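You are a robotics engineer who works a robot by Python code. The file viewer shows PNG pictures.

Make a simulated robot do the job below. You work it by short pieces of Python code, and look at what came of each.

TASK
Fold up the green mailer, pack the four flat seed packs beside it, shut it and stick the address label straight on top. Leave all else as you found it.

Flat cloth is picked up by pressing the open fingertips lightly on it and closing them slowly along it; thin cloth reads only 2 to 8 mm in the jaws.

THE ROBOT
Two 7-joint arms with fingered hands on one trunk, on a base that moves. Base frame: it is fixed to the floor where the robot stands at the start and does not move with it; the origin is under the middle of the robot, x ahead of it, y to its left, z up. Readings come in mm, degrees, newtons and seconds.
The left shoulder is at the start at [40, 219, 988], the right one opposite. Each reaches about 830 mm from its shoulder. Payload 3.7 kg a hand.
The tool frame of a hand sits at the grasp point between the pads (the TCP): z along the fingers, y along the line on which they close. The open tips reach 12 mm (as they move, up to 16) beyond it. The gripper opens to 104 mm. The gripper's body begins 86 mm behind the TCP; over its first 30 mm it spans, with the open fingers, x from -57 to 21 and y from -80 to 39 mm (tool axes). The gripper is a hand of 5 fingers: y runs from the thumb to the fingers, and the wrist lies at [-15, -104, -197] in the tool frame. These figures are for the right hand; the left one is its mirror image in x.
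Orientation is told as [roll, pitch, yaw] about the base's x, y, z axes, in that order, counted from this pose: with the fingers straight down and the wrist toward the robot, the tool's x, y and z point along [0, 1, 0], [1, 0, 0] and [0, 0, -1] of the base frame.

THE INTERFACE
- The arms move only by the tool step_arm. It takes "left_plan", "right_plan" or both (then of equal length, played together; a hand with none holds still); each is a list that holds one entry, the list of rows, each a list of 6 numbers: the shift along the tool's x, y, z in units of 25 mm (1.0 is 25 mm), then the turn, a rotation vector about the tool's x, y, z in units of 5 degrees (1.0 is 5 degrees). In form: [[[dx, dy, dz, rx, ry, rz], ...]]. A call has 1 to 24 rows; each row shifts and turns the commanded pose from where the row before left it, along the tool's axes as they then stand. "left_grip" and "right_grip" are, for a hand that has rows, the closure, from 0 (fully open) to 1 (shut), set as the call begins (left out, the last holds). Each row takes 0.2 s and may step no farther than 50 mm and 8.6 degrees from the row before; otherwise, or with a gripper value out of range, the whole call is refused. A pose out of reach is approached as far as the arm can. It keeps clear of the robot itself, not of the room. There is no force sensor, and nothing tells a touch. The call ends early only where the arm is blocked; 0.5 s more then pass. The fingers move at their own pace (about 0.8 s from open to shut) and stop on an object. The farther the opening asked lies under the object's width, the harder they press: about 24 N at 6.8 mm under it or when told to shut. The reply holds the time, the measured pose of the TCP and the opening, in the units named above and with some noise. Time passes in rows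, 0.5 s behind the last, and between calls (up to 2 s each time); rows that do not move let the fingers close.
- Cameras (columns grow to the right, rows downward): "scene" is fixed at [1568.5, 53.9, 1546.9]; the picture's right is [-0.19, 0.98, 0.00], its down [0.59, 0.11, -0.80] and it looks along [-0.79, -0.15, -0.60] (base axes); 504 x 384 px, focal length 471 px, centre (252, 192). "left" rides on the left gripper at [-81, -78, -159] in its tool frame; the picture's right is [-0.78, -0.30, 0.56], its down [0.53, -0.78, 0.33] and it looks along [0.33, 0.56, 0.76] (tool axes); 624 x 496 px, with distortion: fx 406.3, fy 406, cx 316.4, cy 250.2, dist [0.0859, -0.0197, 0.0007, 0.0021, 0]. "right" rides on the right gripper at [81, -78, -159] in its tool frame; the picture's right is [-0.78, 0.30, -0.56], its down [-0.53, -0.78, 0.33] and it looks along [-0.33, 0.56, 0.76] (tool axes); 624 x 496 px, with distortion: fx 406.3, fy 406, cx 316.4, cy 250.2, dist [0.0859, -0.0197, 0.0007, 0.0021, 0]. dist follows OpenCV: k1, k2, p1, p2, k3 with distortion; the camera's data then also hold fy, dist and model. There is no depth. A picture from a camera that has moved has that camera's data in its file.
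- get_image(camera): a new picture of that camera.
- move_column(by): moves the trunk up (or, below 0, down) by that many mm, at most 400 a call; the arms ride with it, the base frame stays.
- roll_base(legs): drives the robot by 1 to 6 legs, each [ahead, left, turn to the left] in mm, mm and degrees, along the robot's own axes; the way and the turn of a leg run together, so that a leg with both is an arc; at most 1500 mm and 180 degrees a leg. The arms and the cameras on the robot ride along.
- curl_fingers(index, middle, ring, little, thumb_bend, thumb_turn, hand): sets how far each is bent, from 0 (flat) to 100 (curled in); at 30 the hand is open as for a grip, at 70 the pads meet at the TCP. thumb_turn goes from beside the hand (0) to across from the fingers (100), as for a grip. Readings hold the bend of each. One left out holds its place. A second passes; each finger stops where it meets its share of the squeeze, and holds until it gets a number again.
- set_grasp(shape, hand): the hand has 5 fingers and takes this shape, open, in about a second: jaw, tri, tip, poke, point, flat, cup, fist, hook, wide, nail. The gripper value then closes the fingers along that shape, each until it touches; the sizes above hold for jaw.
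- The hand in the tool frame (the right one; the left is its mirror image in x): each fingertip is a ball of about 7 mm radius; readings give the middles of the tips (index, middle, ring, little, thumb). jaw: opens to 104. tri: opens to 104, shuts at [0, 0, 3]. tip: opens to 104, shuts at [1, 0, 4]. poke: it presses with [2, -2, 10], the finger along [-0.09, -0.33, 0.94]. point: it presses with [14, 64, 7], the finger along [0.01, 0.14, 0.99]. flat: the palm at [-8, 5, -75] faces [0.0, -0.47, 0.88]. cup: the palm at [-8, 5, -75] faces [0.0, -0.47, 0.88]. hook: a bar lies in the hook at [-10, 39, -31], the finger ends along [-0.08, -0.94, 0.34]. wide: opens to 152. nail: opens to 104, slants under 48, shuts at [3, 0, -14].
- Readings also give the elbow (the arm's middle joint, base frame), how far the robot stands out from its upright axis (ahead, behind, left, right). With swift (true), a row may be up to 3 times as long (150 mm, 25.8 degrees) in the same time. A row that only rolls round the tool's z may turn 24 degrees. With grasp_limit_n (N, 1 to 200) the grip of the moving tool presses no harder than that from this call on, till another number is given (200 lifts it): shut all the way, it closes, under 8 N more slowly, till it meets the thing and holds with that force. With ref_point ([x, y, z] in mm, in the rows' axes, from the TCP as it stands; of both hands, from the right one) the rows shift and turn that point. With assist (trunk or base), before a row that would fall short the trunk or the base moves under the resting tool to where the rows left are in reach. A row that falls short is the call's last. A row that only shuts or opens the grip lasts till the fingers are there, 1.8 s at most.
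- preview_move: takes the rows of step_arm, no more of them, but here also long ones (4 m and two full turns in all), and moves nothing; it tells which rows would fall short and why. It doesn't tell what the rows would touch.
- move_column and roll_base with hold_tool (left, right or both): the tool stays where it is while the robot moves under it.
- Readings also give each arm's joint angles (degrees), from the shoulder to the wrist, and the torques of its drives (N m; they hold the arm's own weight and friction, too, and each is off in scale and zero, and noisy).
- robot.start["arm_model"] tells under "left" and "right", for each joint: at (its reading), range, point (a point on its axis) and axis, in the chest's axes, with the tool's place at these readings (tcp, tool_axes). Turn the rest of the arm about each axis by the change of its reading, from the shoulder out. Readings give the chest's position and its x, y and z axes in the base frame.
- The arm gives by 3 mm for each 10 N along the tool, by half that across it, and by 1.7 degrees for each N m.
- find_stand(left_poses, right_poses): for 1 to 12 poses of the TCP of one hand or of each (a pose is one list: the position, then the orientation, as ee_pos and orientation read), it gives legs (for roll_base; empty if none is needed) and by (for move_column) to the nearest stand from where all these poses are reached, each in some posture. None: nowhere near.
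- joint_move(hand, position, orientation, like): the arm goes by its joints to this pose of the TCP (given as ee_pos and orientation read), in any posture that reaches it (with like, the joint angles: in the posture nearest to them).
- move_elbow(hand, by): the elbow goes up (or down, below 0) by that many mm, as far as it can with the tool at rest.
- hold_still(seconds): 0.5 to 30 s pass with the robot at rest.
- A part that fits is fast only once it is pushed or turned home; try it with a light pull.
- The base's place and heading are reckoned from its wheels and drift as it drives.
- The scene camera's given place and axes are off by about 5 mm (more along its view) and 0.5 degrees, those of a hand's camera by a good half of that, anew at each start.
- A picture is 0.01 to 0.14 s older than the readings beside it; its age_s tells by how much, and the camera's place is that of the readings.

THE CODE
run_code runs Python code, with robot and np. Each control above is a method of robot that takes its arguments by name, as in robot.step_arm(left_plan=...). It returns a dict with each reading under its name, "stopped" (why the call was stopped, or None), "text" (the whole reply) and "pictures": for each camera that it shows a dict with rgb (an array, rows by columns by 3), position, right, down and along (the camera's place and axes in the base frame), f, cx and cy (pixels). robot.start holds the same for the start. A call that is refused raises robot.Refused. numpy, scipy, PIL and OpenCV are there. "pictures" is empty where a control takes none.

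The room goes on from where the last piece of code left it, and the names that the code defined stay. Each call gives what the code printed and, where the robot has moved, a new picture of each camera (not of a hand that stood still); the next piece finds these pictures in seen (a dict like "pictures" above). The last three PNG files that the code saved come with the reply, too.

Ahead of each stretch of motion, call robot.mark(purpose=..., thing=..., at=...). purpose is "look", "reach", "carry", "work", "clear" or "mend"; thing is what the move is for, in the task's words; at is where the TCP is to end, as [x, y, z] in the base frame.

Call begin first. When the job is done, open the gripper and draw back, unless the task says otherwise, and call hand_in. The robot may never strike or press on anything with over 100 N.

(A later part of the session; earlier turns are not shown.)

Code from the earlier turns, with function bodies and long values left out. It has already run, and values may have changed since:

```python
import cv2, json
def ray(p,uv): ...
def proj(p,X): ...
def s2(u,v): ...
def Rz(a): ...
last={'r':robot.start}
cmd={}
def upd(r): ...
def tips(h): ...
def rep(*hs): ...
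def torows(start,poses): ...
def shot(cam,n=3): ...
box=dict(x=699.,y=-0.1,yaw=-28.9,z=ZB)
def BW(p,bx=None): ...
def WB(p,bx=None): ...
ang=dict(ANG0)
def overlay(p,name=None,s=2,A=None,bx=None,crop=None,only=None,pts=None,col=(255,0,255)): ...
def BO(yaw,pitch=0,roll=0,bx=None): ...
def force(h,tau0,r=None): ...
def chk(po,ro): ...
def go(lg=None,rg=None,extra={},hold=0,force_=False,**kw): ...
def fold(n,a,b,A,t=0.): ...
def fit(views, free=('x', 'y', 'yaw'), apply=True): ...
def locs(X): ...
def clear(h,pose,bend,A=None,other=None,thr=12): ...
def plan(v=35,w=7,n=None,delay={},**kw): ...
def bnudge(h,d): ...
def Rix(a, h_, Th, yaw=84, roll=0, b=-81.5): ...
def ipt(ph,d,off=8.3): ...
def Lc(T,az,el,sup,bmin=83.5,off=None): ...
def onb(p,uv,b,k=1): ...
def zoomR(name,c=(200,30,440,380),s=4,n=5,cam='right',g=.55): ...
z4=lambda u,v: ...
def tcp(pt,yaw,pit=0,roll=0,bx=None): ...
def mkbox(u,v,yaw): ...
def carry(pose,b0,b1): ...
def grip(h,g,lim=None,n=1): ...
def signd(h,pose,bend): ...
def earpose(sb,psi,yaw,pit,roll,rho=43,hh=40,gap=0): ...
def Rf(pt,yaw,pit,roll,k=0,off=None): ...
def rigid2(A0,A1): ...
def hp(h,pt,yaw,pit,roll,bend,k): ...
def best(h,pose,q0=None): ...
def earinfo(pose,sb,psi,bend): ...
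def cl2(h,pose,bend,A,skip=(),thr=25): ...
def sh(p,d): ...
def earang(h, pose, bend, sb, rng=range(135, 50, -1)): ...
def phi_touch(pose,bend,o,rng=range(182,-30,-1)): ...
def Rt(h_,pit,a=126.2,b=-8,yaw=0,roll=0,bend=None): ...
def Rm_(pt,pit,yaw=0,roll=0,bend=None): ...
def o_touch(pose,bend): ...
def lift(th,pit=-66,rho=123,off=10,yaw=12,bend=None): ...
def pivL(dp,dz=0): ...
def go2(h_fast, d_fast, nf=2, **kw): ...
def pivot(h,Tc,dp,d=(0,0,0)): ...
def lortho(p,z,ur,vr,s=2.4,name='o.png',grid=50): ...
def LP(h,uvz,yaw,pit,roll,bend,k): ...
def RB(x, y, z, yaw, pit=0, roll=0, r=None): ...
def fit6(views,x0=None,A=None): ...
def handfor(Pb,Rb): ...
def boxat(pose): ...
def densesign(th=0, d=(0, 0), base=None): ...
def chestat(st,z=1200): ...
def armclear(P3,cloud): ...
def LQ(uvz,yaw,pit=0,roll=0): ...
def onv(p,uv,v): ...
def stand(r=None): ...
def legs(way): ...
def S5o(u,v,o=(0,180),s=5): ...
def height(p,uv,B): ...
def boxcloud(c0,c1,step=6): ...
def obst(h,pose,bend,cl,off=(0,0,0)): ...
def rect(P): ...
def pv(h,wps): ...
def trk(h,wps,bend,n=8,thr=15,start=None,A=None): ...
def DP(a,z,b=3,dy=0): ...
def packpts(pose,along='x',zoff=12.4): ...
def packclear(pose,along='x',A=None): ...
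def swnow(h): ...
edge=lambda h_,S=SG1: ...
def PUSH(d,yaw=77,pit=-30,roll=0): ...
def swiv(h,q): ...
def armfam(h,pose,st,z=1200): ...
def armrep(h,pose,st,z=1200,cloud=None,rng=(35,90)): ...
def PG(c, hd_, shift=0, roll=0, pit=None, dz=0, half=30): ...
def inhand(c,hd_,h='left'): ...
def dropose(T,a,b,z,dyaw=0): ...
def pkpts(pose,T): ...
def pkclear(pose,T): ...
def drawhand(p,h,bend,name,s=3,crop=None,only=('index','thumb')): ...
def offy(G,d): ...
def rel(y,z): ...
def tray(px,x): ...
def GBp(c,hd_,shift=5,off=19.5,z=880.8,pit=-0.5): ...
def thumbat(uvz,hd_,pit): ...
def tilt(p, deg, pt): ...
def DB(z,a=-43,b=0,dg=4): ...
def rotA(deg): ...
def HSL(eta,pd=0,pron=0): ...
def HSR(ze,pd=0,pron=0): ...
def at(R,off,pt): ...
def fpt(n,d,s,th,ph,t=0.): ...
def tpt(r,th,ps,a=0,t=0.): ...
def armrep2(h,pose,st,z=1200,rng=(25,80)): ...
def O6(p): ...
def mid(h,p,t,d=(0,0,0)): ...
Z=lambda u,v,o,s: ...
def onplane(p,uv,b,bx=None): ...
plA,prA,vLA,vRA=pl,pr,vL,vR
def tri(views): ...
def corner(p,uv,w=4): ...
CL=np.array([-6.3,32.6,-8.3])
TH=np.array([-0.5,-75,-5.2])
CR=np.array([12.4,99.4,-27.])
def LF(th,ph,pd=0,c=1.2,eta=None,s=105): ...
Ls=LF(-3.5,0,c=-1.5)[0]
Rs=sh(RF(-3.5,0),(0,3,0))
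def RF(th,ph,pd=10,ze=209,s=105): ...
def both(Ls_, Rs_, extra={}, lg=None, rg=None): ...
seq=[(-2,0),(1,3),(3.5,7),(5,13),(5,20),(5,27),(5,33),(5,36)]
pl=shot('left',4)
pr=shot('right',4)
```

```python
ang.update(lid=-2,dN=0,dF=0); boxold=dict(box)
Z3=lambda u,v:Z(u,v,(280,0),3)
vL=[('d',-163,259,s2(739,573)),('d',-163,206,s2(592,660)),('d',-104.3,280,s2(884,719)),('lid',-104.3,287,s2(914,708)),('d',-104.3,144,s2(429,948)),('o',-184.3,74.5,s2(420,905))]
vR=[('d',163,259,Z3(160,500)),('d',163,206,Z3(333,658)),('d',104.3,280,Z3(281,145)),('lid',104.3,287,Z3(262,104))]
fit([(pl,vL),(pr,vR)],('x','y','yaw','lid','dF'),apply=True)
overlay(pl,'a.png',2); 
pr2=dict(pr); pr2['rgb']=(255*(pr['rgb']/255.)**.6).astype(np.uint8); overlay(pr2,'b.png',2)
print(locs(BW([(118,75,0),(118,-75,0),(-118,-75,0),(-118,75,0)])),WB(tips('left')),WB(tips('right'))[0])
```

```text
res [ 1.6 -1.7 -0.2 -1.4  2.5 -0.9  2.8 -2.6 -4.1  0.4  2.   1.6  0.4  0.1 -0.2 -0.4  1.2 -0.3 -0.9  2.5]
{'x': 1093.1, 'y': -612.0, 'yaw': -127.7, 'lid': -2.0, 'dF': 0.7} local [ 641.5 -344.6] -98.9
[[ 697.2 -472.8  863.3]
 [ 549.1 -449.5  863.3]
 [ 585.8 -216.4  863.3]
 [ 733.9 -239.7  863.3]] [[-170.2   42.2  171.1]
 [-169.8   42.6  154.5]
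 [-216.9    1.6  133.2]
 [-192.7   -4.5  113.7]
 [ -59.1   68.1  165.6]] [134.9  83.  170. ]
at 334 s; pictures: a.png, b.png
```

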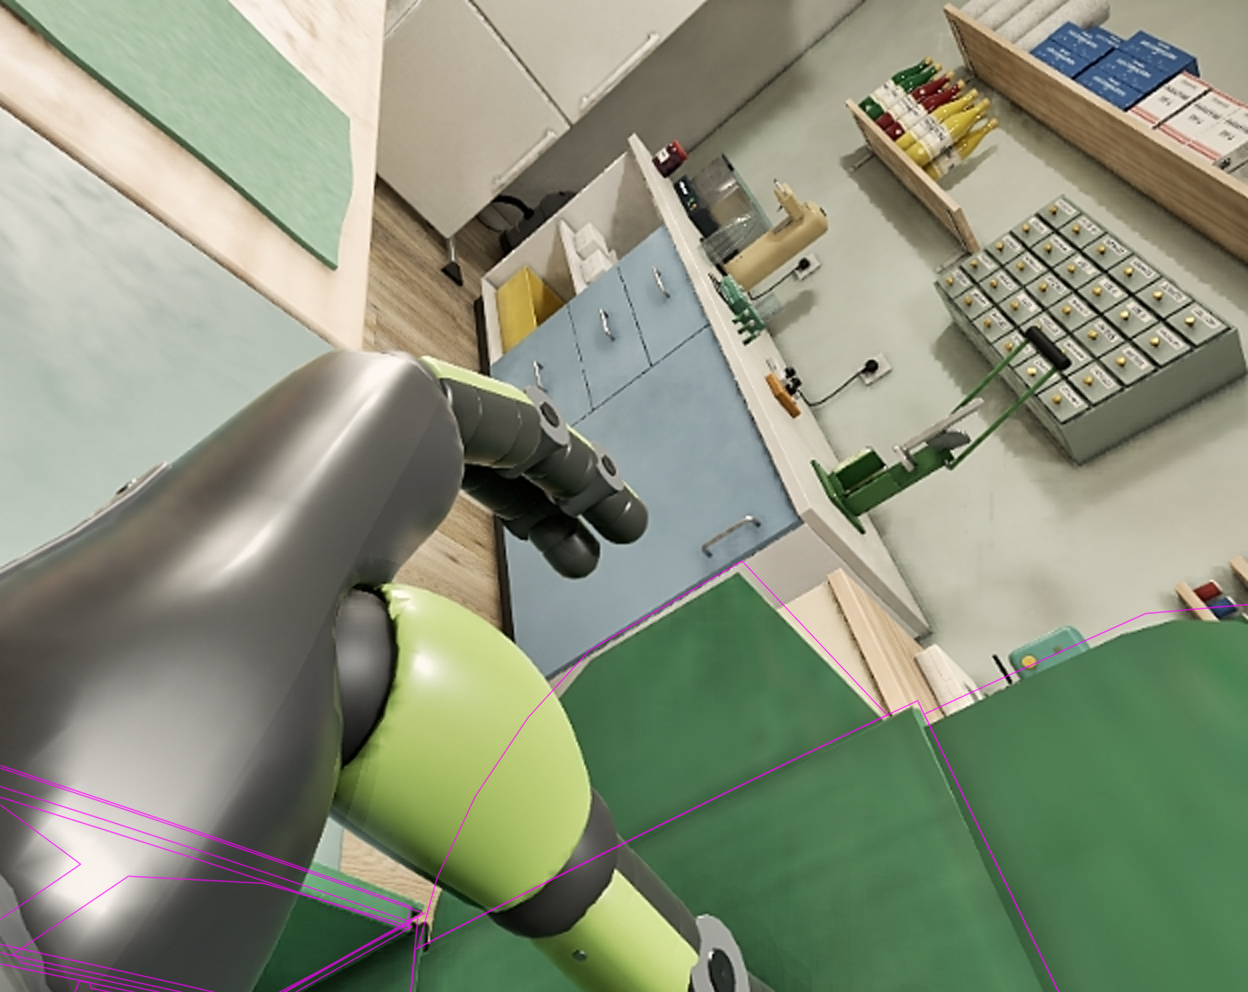

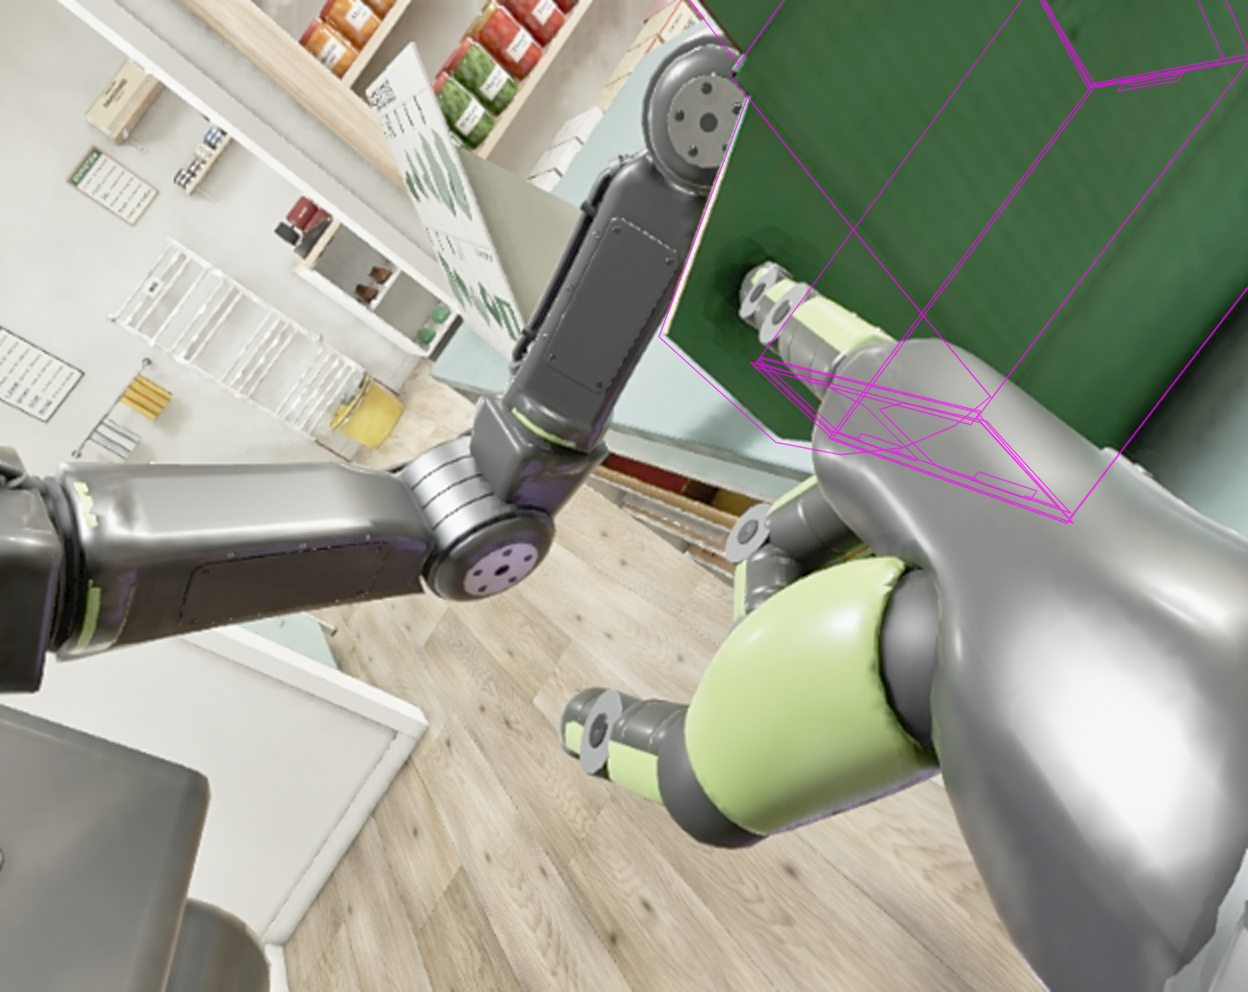

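```python
ang.update(lid=-2,dN=0,dF=0,tuck=0)
IL=np.array([-6.3,38,3.6]); MR=np.array([-11,59,4.]); THR=np.array([0,-60,2.])
def lpt(a,s,th,t): return fold('lid',a,143+s,{**ang,'lid':th},t-1.2)
LT=at(HSL(4.5,-8),TH,lpt(86,130,-2,10.5))
def RT(ps,th=-2,r=50,pit=None,a=32,off=0):
    pit=-85+33*min(ps,88)/88 if pit is None else pit
    return at(BO(270,pit),MR,tpt(r,th,ps,a,-8.7-off))
bL=[46,46,3,3,0,100]; bR=[30]*5+[100]
LT0=sh(LT,(0,-5,0)); RT0=RT(0,off=9)
wl=[sh(cmd['left'],(8,-10,2)),sh(LT,(-40,-14,-5)),LT0]; wr=[sh(cmd['right'],(0,25,5)),mid('right',RT0,.55,(45,0,0)),sh(RT0,(5,15,-3)),RT0]
po,ro=plan(left=wl,right=wr,v=28,w=8); print(chk(po,ro))
for i,(p,q) in enumerate(zip(po['left'],po['right'])): print(WB(p[0]).round(),clear('left',p,bL,thr=12),'|',WB(q[0]).round(),clear('right',q,bR if i>3 else [0,100,100,100,62,100],thr=14))
st=stand(); print(armrep2('left',LT,st),[armrep2('right',RT(x),st) for x in (0,45,88)])
print(WB(LT[0]+LT[1]@IL),WB(RT0[0]+RT0[1]@THR))
for ps in (30,60,80,88): A={**ang,'tuck':ps}; print(ps,clear('left',LT,bL,A,thr=8),clear('right',RT(ps),bR,A,other=(LT,bL),thr=8))
```

```text
(15, ['every row is in reach'])
[-129.   45.  164.] ['thumb2~lid 10'] | [232. 135. 166.] ['index3~dF 11']
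[-123.   38.  166.] [] | [224. 151. 170.] []
[-116.   34.  169.] [] | [210. 159. 173.] []
[-108.   33.  172.] [] | [194. 164. 176.] []
[-97.  34. 175.] [] | [176. 165. 178.] []
[-86.  37. 179.] [] | [157. 165. 180.] []
[-74.  40. 182.] [] | [140. 162. 182.] []
[-62.  44. 186.] [] | [124. 158. 184.] []
[-49.  48. 189.] [] | [111. 154. 187.] []
[-38.  51. 191.] [] | [ 99. 150. 189.] []
[-27.  53. 193.] ['middle3~lid 11'] | [ 86. 145. 192.] []
[-16.  56. 195.] ['middle3~lid 9'] | [ 74. 139. 194.] []
[ -5.  58. 196.] ['middle3~lid 7'] | [ 61. 131. 197.] []
[  5.  61. 198.] ['middle3~lid 4', 'index3~tuck 9'] | [ 47. 121. 201.] []
[ 11.  62. 198.] ['middle3~lid 3', 'index3~tuck 8'] | [ 43. 107. 203.] ['middle3~tuck 9']
(26, 75, [27, 57, -51, 117, 113, 15, 37]) [(43, 78, [61, 20, -82, 64, 18, 71, 59]), (46, 80, [67, 23, -82, 72, 4, 57, 69]), (47, 79, [70, 23, -81, 76, -15, 50, 86])]
[-27.3  66.6 204.3] [ 43.  110.3 143.2]
30 ['middle3~lid -2', 'index3~tuck 4'] ['middle3~tuck 1']
60 ['middle3~lid -2', 'index3~tuck 3'] ['middle3~tuck 1']
80 ['middle3~lid -2', 'index3~tuck 2'] ['index3~tuck 0']
88 ['middle3~lid -2', 'index3~tuck 0'] ['index3~tuck 0', 'ring3~other index1 27']
at 334 s; pictures: scene
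```

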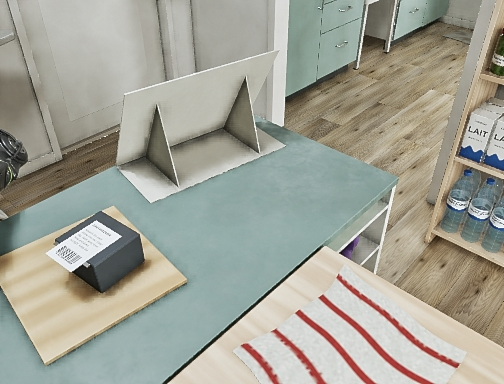

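```python
LT=at(HSL(4.5,-8),TH,lpt(86,128,-2,10.5))
def RT(ps,th=-2,r=50,pit=None,a=32,off=0):
    pit=-88+36*min(ps,88)/88 if pit is None else pit
    return at(BO(270,pit),MR,tpt(r,th,ps,a,-8.7-off))
LT0=sh(LT,(0,-4,0)); RT0=RT(0,off=7)
wl=[sh(cmd['left'],(8,-10,2)),sh(LT,(-40,-14,-5)),LT0]; wr=[sh(cmd['right'],(0,25,5)),mid('right',RT0,.55,(45,0,0)),sh(RT0,(5,15,-3)),RT0]
robot.mark(purpose='mend',thing='tuck flap of the mailer lid',at=[float(x) for x in RT0[0]])
go(left=wl,right=wr,v=28,w=8,rg=0.0)
rep(); print(WB(tips('left')),WB(tips('right')),last['r']['right_fingertips'])
pl=shot('left',4); pr=shot('right',4); overlay(pl,'a.png',2)
def br(p,g=.6): q=dict(p); q['rgb']=(255*(p['rgb']/255.)**g).astype(np.uint8); return q
overlay(br(pr),'b.png',2)
```

```text
left P [1136.8 -658.9 1059. ] err [ 0.6  0.1 -0.3] [-0.1 -0.2 -0.3] gap 99.3 bend [46.0, 46.0, 3.0, 3.0, 0.0, 100.0] 
   q [6.1, 37.7, -18.0, 118.3, 62.1, -12.0, 73.9] elbow [635.3, -694.0, 947.9]
right P [1147.4 -709.  1067.7] err [-0.1 -0.5  1.6] [-0.   0.  -0.1] gap 101.0 bend [33.0, 30.0, 30.0, 30.0, 32.0, 97.0] 
   q [35.1, -1.4, -17.2, 64.0, 133.1, -81.9, -86.0] elbow [1149.0, -1061.9, 950.0]
t 338.3 chest [837.7, -1059.9, 1198.0] base [837.5, -1062.5, 40.5]
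[[-28.5  63.6 201.4]
 [-27.9  66.2 185. ]
 [-83.3  40.7 159.6]
 [-61.1  31.9 138.8]
 [ 85.5  63.4 196.2]] [[ 49.3  96.6 258.2]
 [ 32.8  96.4 263.2]
 [ 15.9 100.4 263.6]
 [  0.4 119.5 262.4]
 [ 43.5 102.5 144. ]] [[5.8, 54.0, 3.8], [-10.7, 59.0, 3.8], [-27.6, 59.2, -0.2], [-43.1, 57.4, -19.2], [0.0, -60.4, 1.9]]
at 338 s; pictures: scene, right, left, a.png, b.png
```

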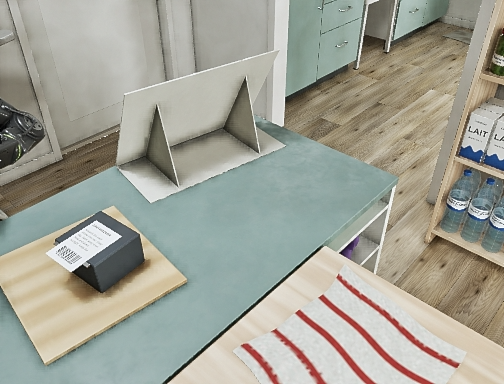

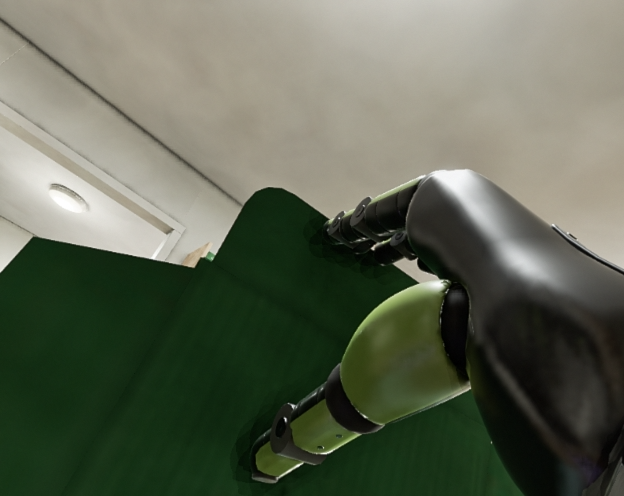

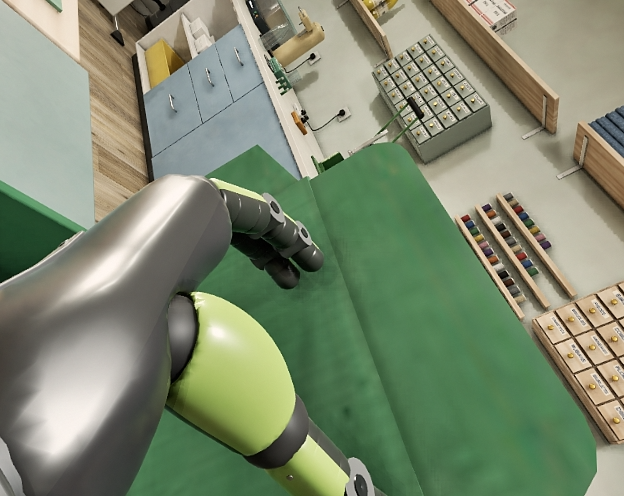

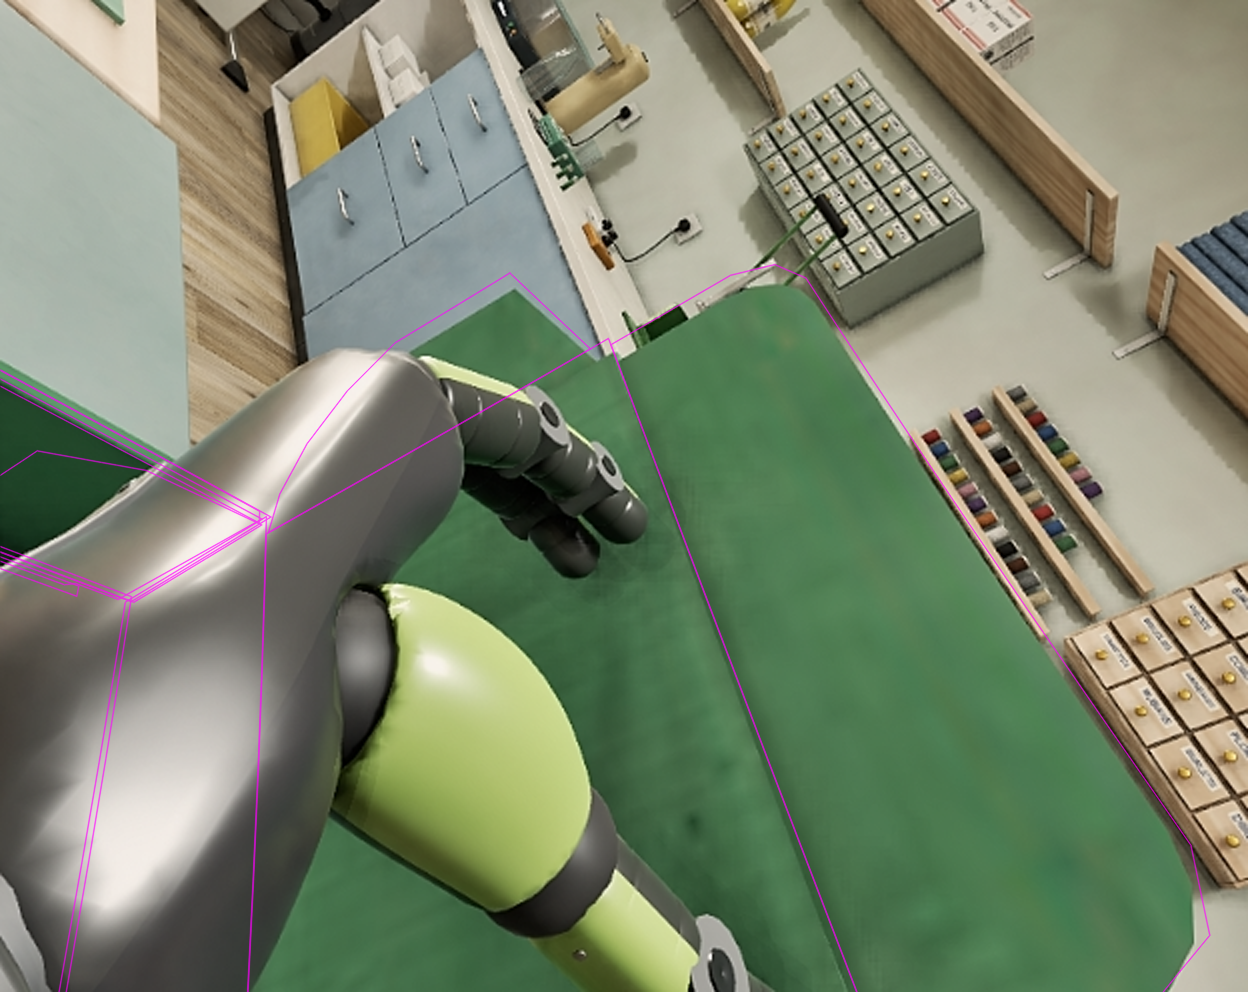

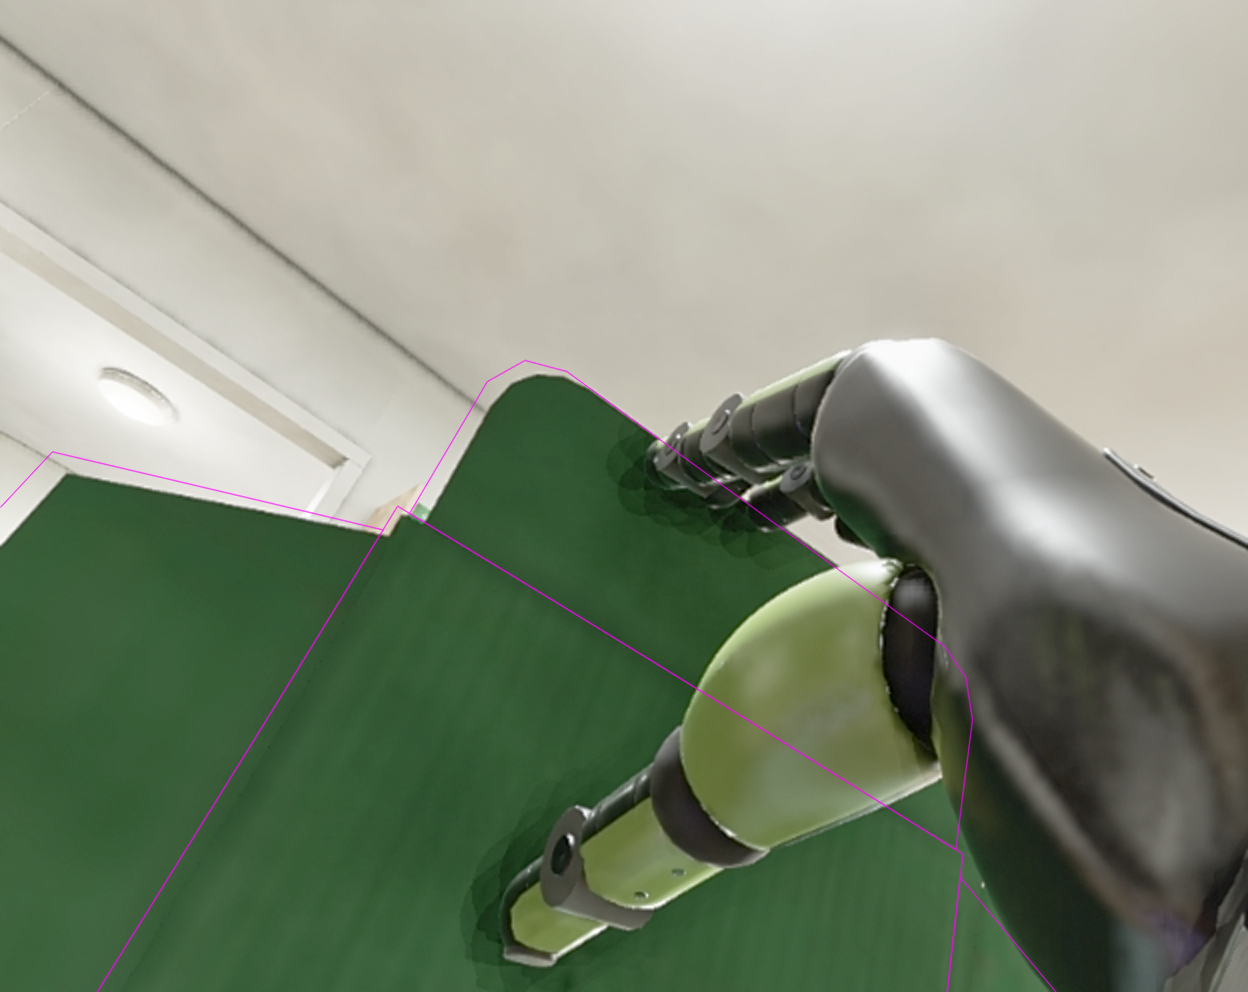

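```python
LT=at(HSL(4.5,-4),TH,lpt(86,127,-2,11))
robot.mark(purpose='work',thing='tuck flap of the mailer lid',at=[float(x) for x in RT(84)[0]])
tL=np.array(last['r']['left_joint torques']); tR=np.array(last['r']['right_joint torques'])
seq=[-2,4,12,21,30,39,45]
r=both([LT]*len(seq),[RT(x,r=49) for x in seq]); p0=r['pictures']
ang.update(tuck=45)
rep(); print(WB(tips('left'))[[0,1,4]],WB(tips('right'))[[0,1,4]],last['r']['right_fingertips'],last['r']['left_fingertips']); Rb=Rz(box['yaw']); print(force('left',tL)@Rb,force('right',tR)@Rb)
pl=shot('left',4); pr=shot('right',4); overlay(pl,'a.png',2); overlay(br(pr),'b.png',2)
```

```text
left P [1137.5 -660.  1059.3] err [-1.4  1.1  0.9] [-0.  -0.6 -0.1] gap 98.6 bend [46.0, 45.0, 3.0, 3.0, 0.0, 92.0] 
   q [6.2, 36.6, -16.0, 119.5, 58.6, -17.1, 74.7] elbow [641.9, -699.5, 941.8]
right P [1129.3 -693.7 1066.9] err [ 2.5 -1.3  3.5] [ 0.5  0.2 -0.5] gap 99.5 bend [29.0, 29.0, 30.0, 30.0, 29.0, 98.0] 
   q [40.3, 5.5, -27.7, 72.9, 125.5, -72.1, -77.6] elbow [1189.6, -1078.2, 970.8]
t 340.2 chest [837.7, -1059.9, 1197.7] base [837.5, -1062.5, 40.5]
[[-27.4  65.4 201.3]
 [-29.5  66.5 185.5]
 [ 85.9  64.8 203.7]] [[ 48.8  56.2 258.6]
 [ 31.5  54.4 259.8]
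 [ 42.4  97.5 146.2]] [[6.3, 59.4, 2.2], [-11.0, 61.1, 3.6], [-27.6, 59.2, -0.2], [-43.1, 57.4, -19.2], [0.0, -60.4, 1.9]] [[-5.0, 38.0, 4.2], [10.9, 40.0, 4.2], [32.5, 95.4, -20.5], [51.8, 74.1, -33.8], [-8.1, -74.9, -4.7]]
[ 0.2 -5.5 -1.1] [1.1 3.2 2.6]
at 340 s; pictures: scene, right, left, a.png, b.png
```

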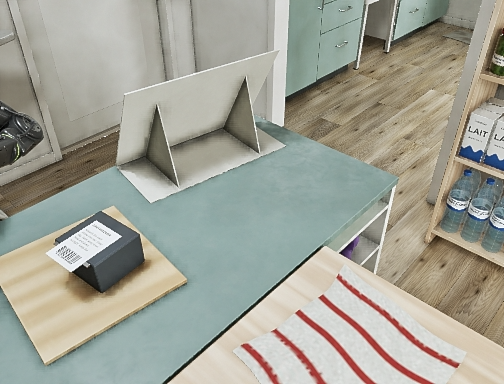

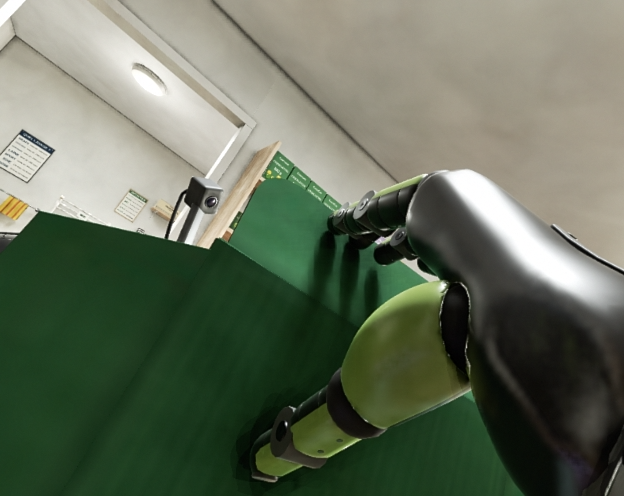

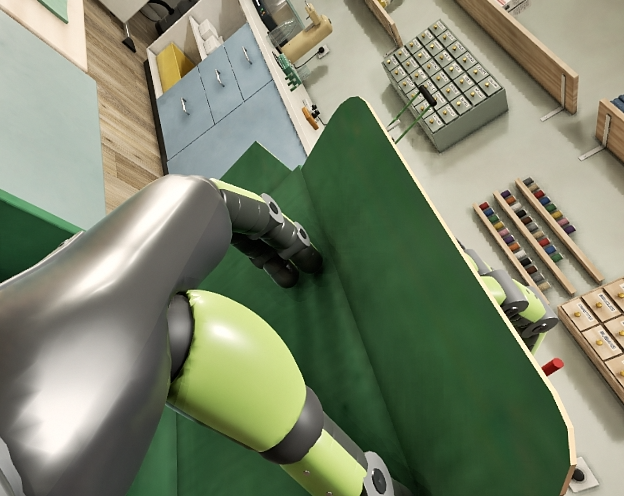

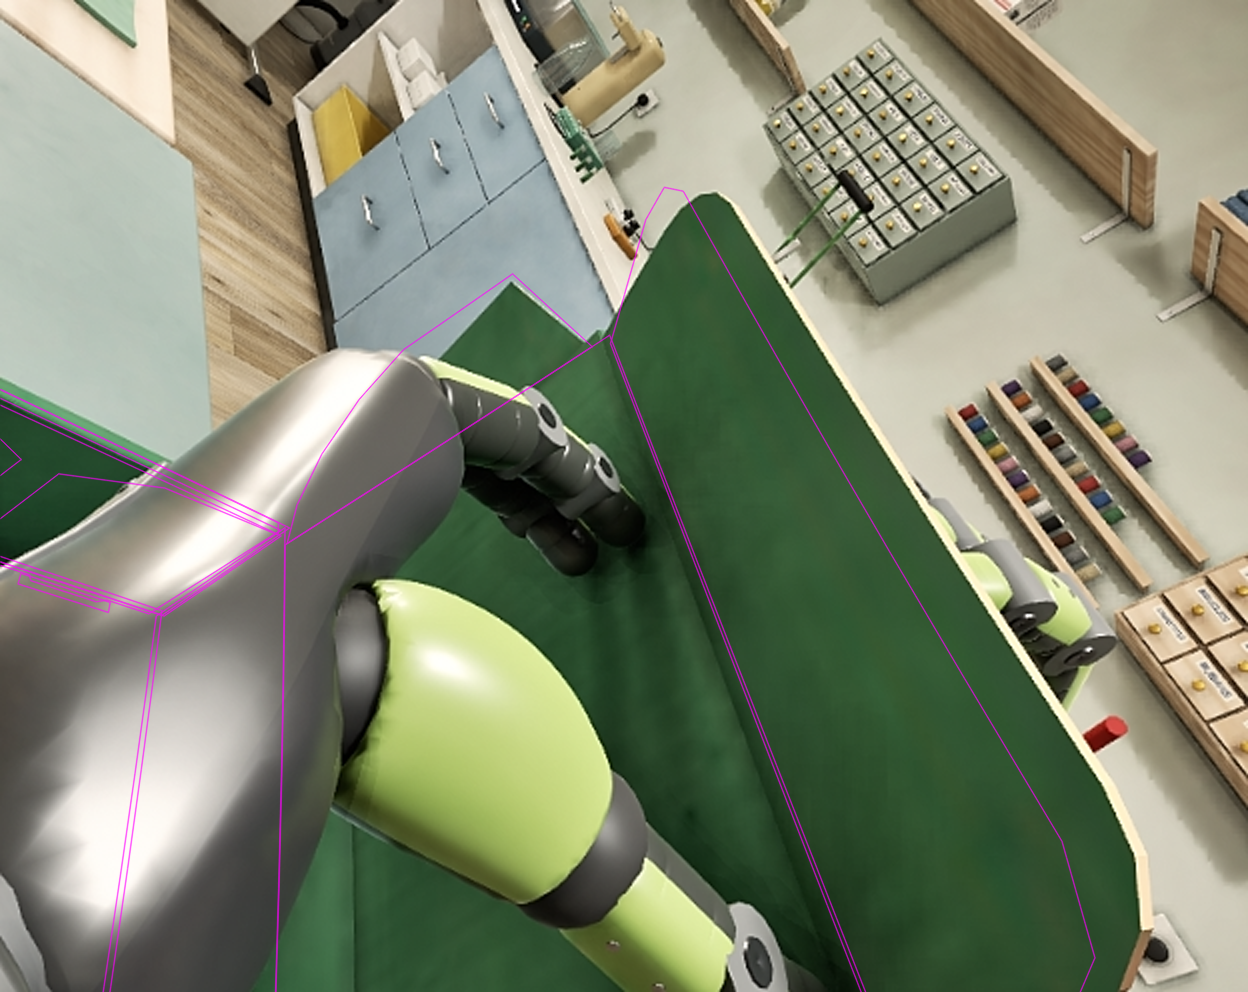

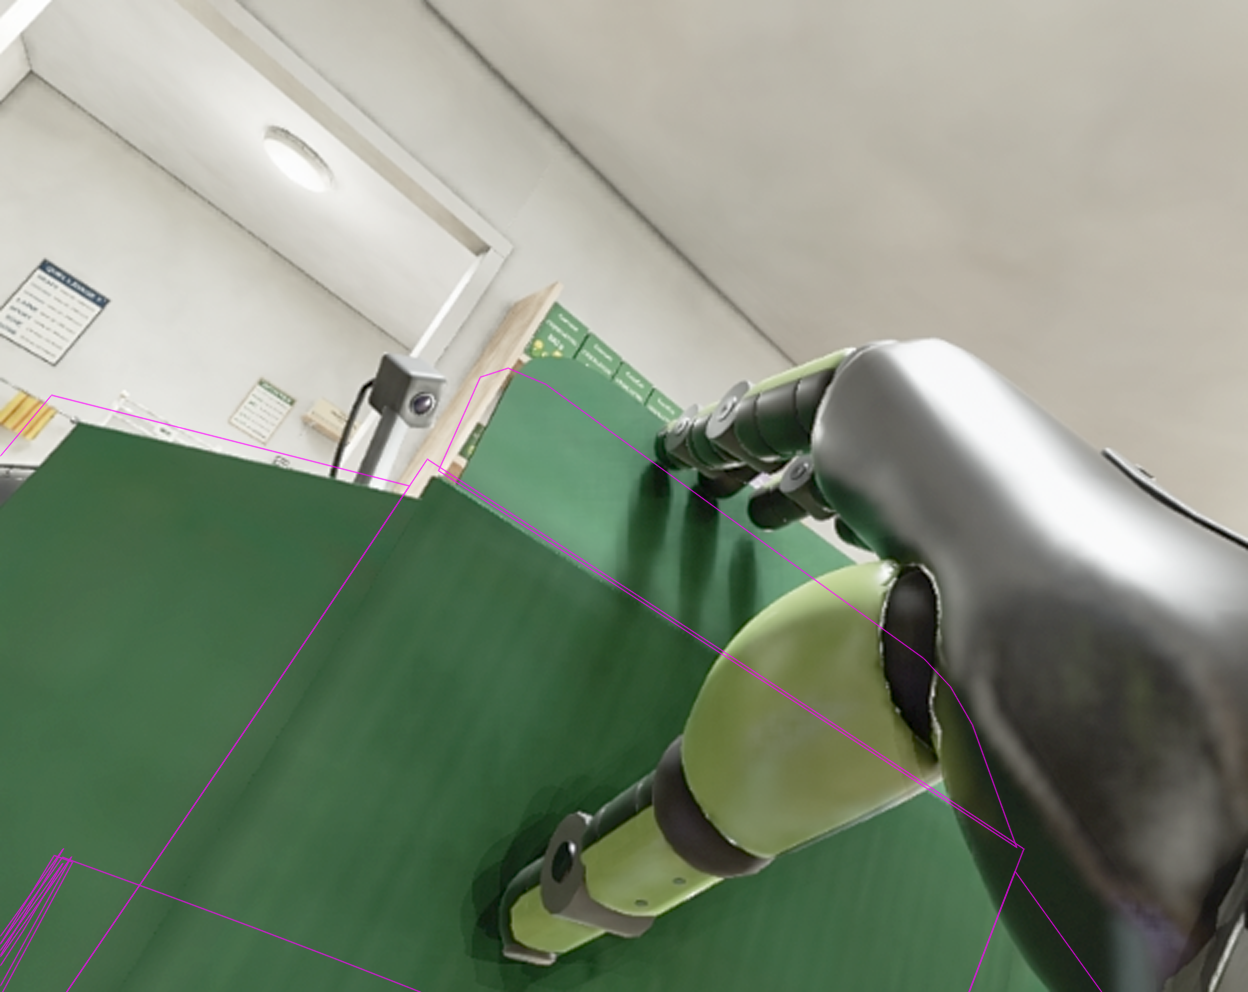

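```python
vL=[('d',-163,259,s2(512,282)),('d',-104.3,280,s2(588,343)),('lid',-104.3,287,s2(601,329))]
vR=[('d',163,259,s2(77,421)),('d',104.3,280,s2(420,498)),('lid',104.3,287,s2(436,473))]
b1,A1=fit([(pl,vL),(pr,vR)],('x','y','yaw','lid'),apply=False)
print(WB(BW(fold('lid',0,287,A1,-1.2),b1)))
for ps in (30,36,42): 
    A={**A1,'tuck':ps}; print(ps,proj(pl,BW(np.array([fold('tuck',a,349,A,-1.2) for a in (-70,0,60)]),b1))*2)
overlay(pl,'a.png',2,A={**A1,'tuck':33},bx=b1)
```

```text
res [ 1.3 -0.5 -0.4 -0.7  0.8 -0.4 -0.4 -0.1 -0.2  0.6 -0.   0.1]
{'x': 1111.6, 'y': -620.9, 'yaw': -128.3, 'lid': 7.2} local [ 662.  -343.5] -99.5
[ -3.7  75.5 211.2]
30 [[710.9 210.8]
 [819.3 394.3]
 [976.4 652.2]]
36 [[687.8 207.1]
 [791.6 392.5]
 [942.6 654.4]]
42 [[663.5 205.8]
 [762.  393.2]
 [905.5 659.2]]
at 340 s; pictures: a.png
```

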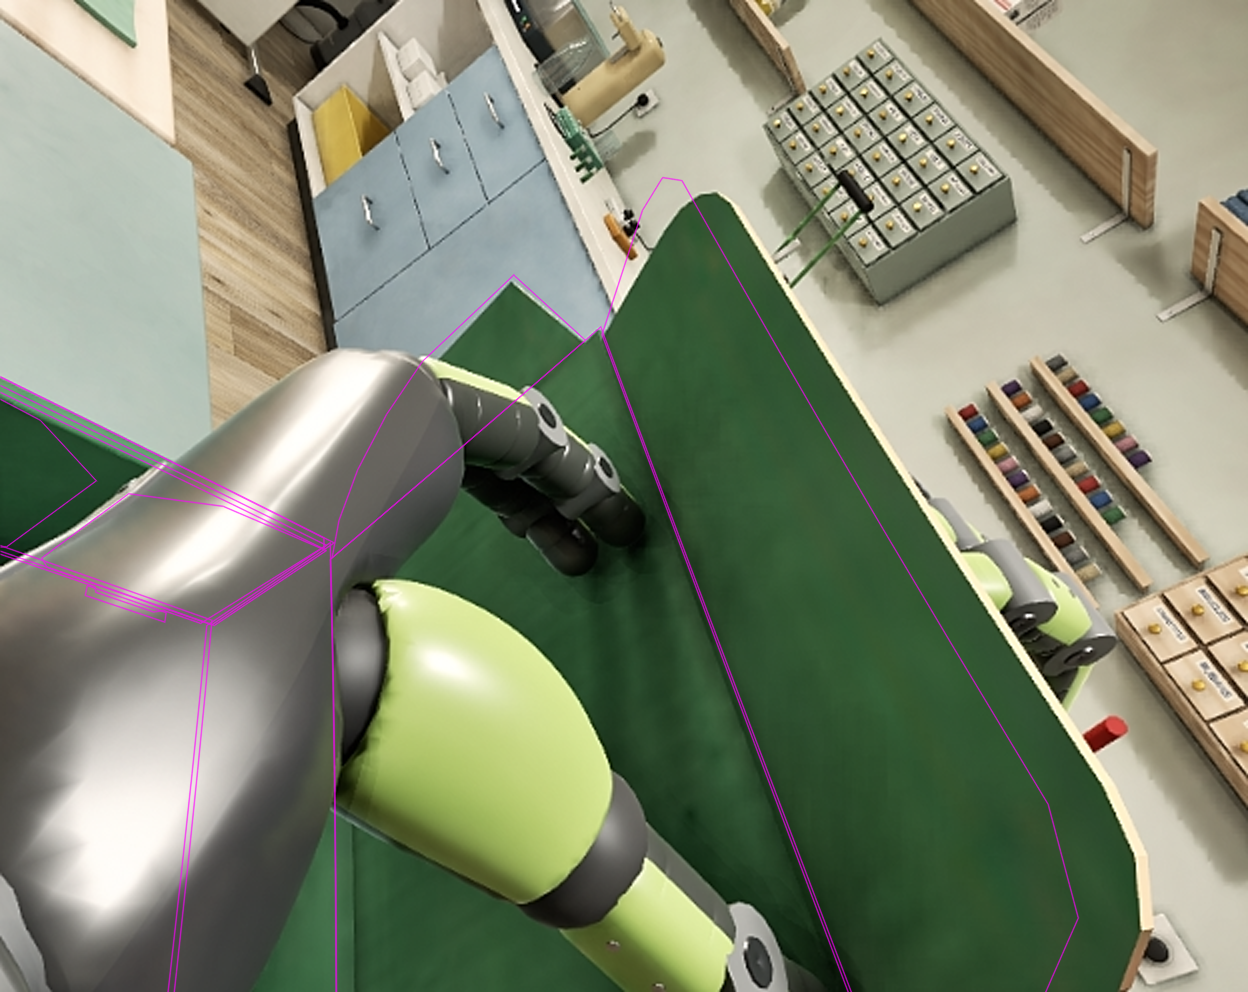

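```python
def RT2(chi,r=47,C=(77,211.5)):
    x=np.radians(chi); pit=-88+40*min(chi,100)/100
    return at(BO(270,pit),MR,(32,C[0]-r*np.sin(x)+8.7*np.cos(x),C[1]+r*np.cos(x)+8.7*np.sin(x)))
seq=[50,59,68,77,86,94,100]; dl=[(0,0,0),(0,0,-1),(0,0,-3),(0,-1,-7),(0,-3,-11),(0,-4,-14),(0,-5,-15)]
r=both([sh(LT,d) for d in dl],[RT2(x) for x in seq])
rep(); print(WB(tips('left'))[[0,1,4]],WB(tips('right'))[[0,1,4]]); print(force('left',tL)@Rb,force('right',tR)@Rb)
pl=shot('left',4); pr=shot('right',4); A={**A1,'tuck':84}; overlay(pl,'a.png',2,A=A,bx=b1); overlay(br(pr),'b.png',2,A=A,bx=b1)
```

```text
left P [1134.3 -660.3 1044.7] err [-0.7 -2.2  1.3] [-0.1 -0.4 -0.2] gap 99.7 bend [46.0, 46.0, 3.0, 3.0, 0.0, 87.0] 
   q [5.5, 38.5, -18.2, 118.1, 60.9, -13.4, 72.7] elbow [632.3, -694.9, 949.8]
right P [1121.9 -690.8 1038.4] err [-1.6 -0.9  4.4] [ 0.5  0.3 -0.3] gap 101.2 bend [31.0, 31.0, 30.0, 30.0, 30.0, 97.0] 
   q [48.5, 11.3, -38.5, 78.0, 113.6, -68.8, -65.6] elbow [1228.3, -1082.9, 1003.1]
t 342.1 chest [837.6, -1059.9, 1198.0] base [837.5, -1062.5, 40.5]
[[-24.8  62.1 187.9]
 [-25.8  64.3 170.8]
 [ 87.9  59.8 201.1]] [[ 49.6  30.2 216. ]
 [ 32.9  29.5 216. ]
 [ 44.7 109.6 128.6]]
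[-1.4  2.3 -0.2] [ 1.9 -5.1  3.1]
at 342 s; pictures: scene, right, left, a.png, b.png
```

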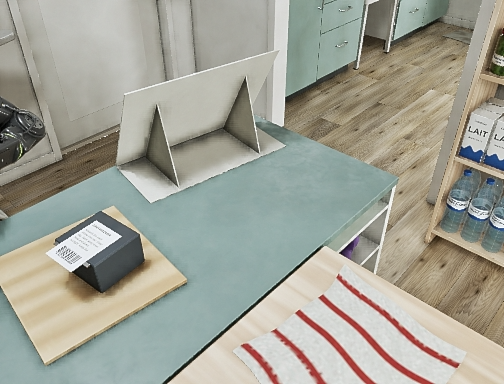

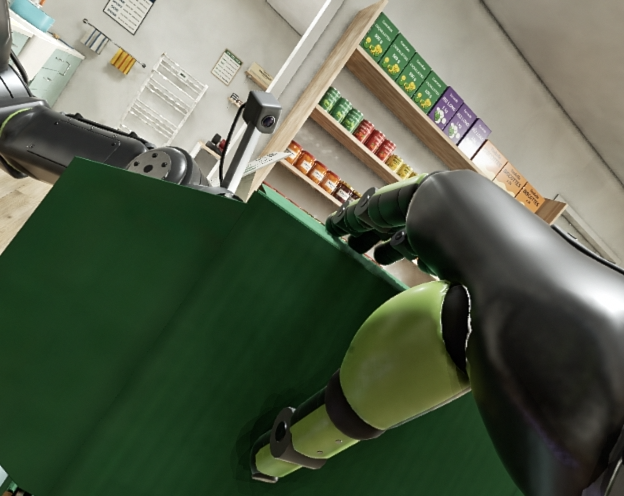

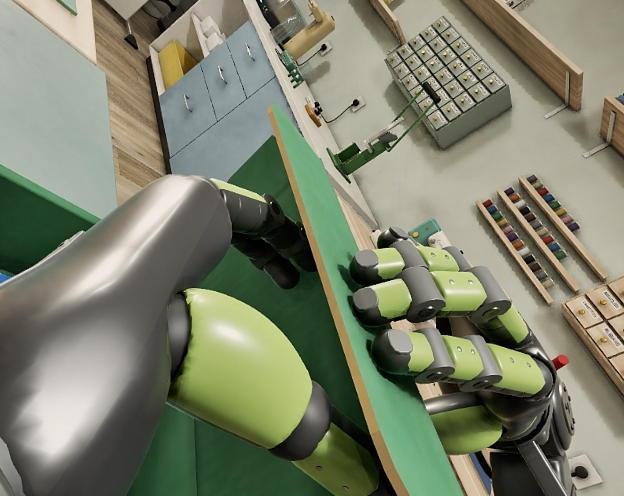

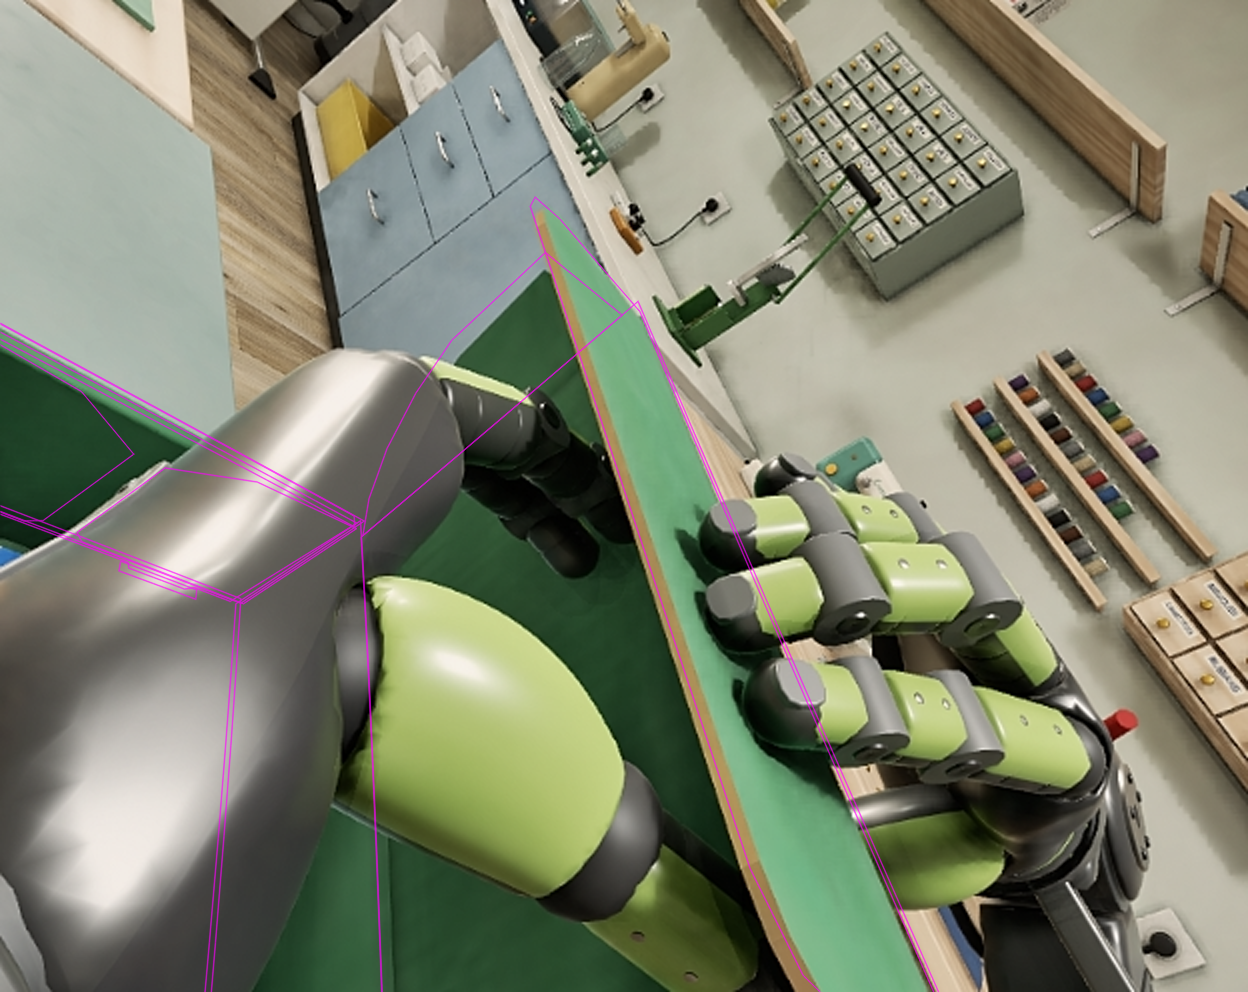

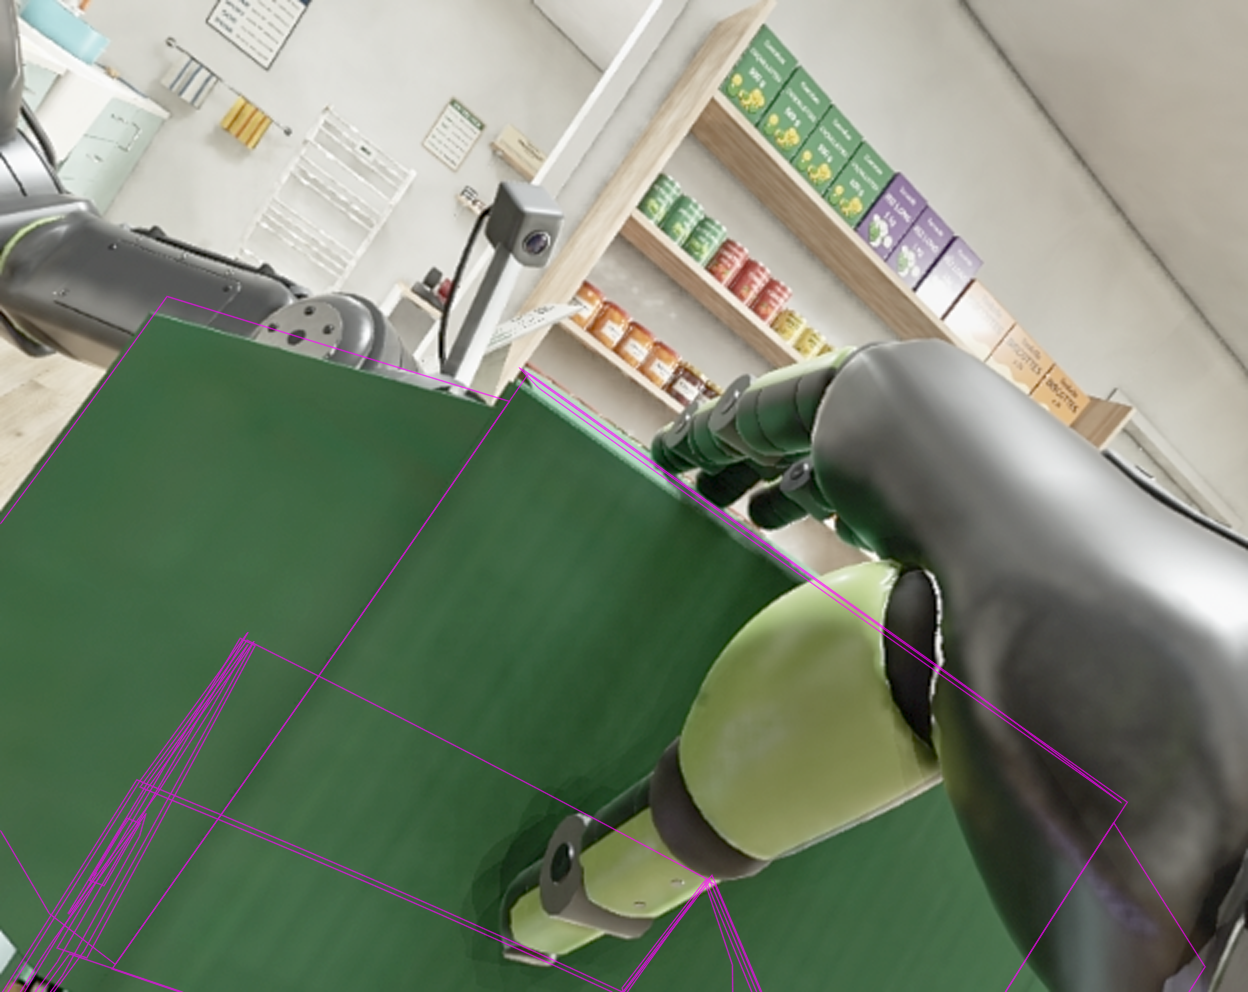

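```python
box.update(b1); ang.update(lid=0,tuck=67,dN=0,dF=0)
def RF2(ph,th=0,d=47,s=100,off=0,pd=0,zemin=150):
    Pt=fpt('F',d,s,th,ph,-9.7-off); bl=lpt(0,s,th,-8.7-off)[1]
    ze=min(np.arange(zemin,195,.25),key=lambda z:abs(WB(at(HSR(z),THR,Pt)[0]+HSR(z)@MR)[1]-bl))
    return at(HSR(ze,pd),THR,Pt),ze
RQ=RF2(0,off=16)[0]; print([RF2(x)[1] for x in (0,30,60,88)])
THL=np.array([0,-58,2.5])
LQ_=at(HSL(4,0),THL,lpt(88,100,0,30))
c0=cmd['right']; wr=[sh(c0,(0,8,22)),sh(c0,(5,55,35)),sh(mid('right',RQ,.6),(5,50,15)),RQ]
wl=[sh(cmd['left'],(0,-6,0)),LQ_]
po,ro=plan(left=wl,right=wr,v=28,w=8); print(chk(po,ro))
for i,(p,q) in enumerate(zip(po['left'],po['right'])): print(WB(p[0]).round(),clear('left',p,bL,thr=12),'|',WB(q[0]).round(),clear('right',q,bR,thr=14))
print([armrep2('right',RF2(x)[0],st) for x in (0,45,88)])
```

```text
[np.float64(179.5), np.float64(167.5), np.float64(157.0), np.float64(151.25)]
(16, ['every row is in reach'])
[ 15.  40. 180.] [] | [ 47.  56. 186.] ['thumb2~lid 12', 'index3~tuck -7']
[ 14.  38. 180.] [] | [ 47.  77. 200.] ['middle3~tuck 3']
[ 14.  37. 180.] [] | [ 51. 106. 206.] []
[ 15.  35. 180.] [] | [ 57. 112. 205.] []
[ 15.  35. 180.] [] | [ 63. 118. 203.] []
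[ 16.  34. 180.] [] | [ 68. 122. 201.] []
[ 17.  33. 179.] [] | [ 72. 126. 197.] []
[ 18.  33. 178.] [] | [ 75. 129. 193.] []
[ 19.  33. 178.] [] | [ 77. 131. 190.] []
[ 20.  33. 177.] [] | [ 78. 132. 186.] []
[ 22.  33. 175.] [] | [ 79. 132. 183.] []
[ 23.  33. 174.] [] | [ 80. 129. 180.] []
[ 25.  34. 172.] [] | [ 83. 123. 177.] []
[ 27.  35. 171.] [] | [ 87. 116. 173.] []
[ 29.  36. 169.] [] | [ 90. 107. 170.] []
[ 30.  37. 168.] [] | [ 91. 102. 168.] []
[(31, 62, [36, 39, -61, 112, 75, -6, 65]), (23, 50, [28, 32, -60, 121, -18, -26, 147]), (24, 38, [23, 22, -57, 119, -27, -37, 145])]
at 342 s; pictures: scene
```

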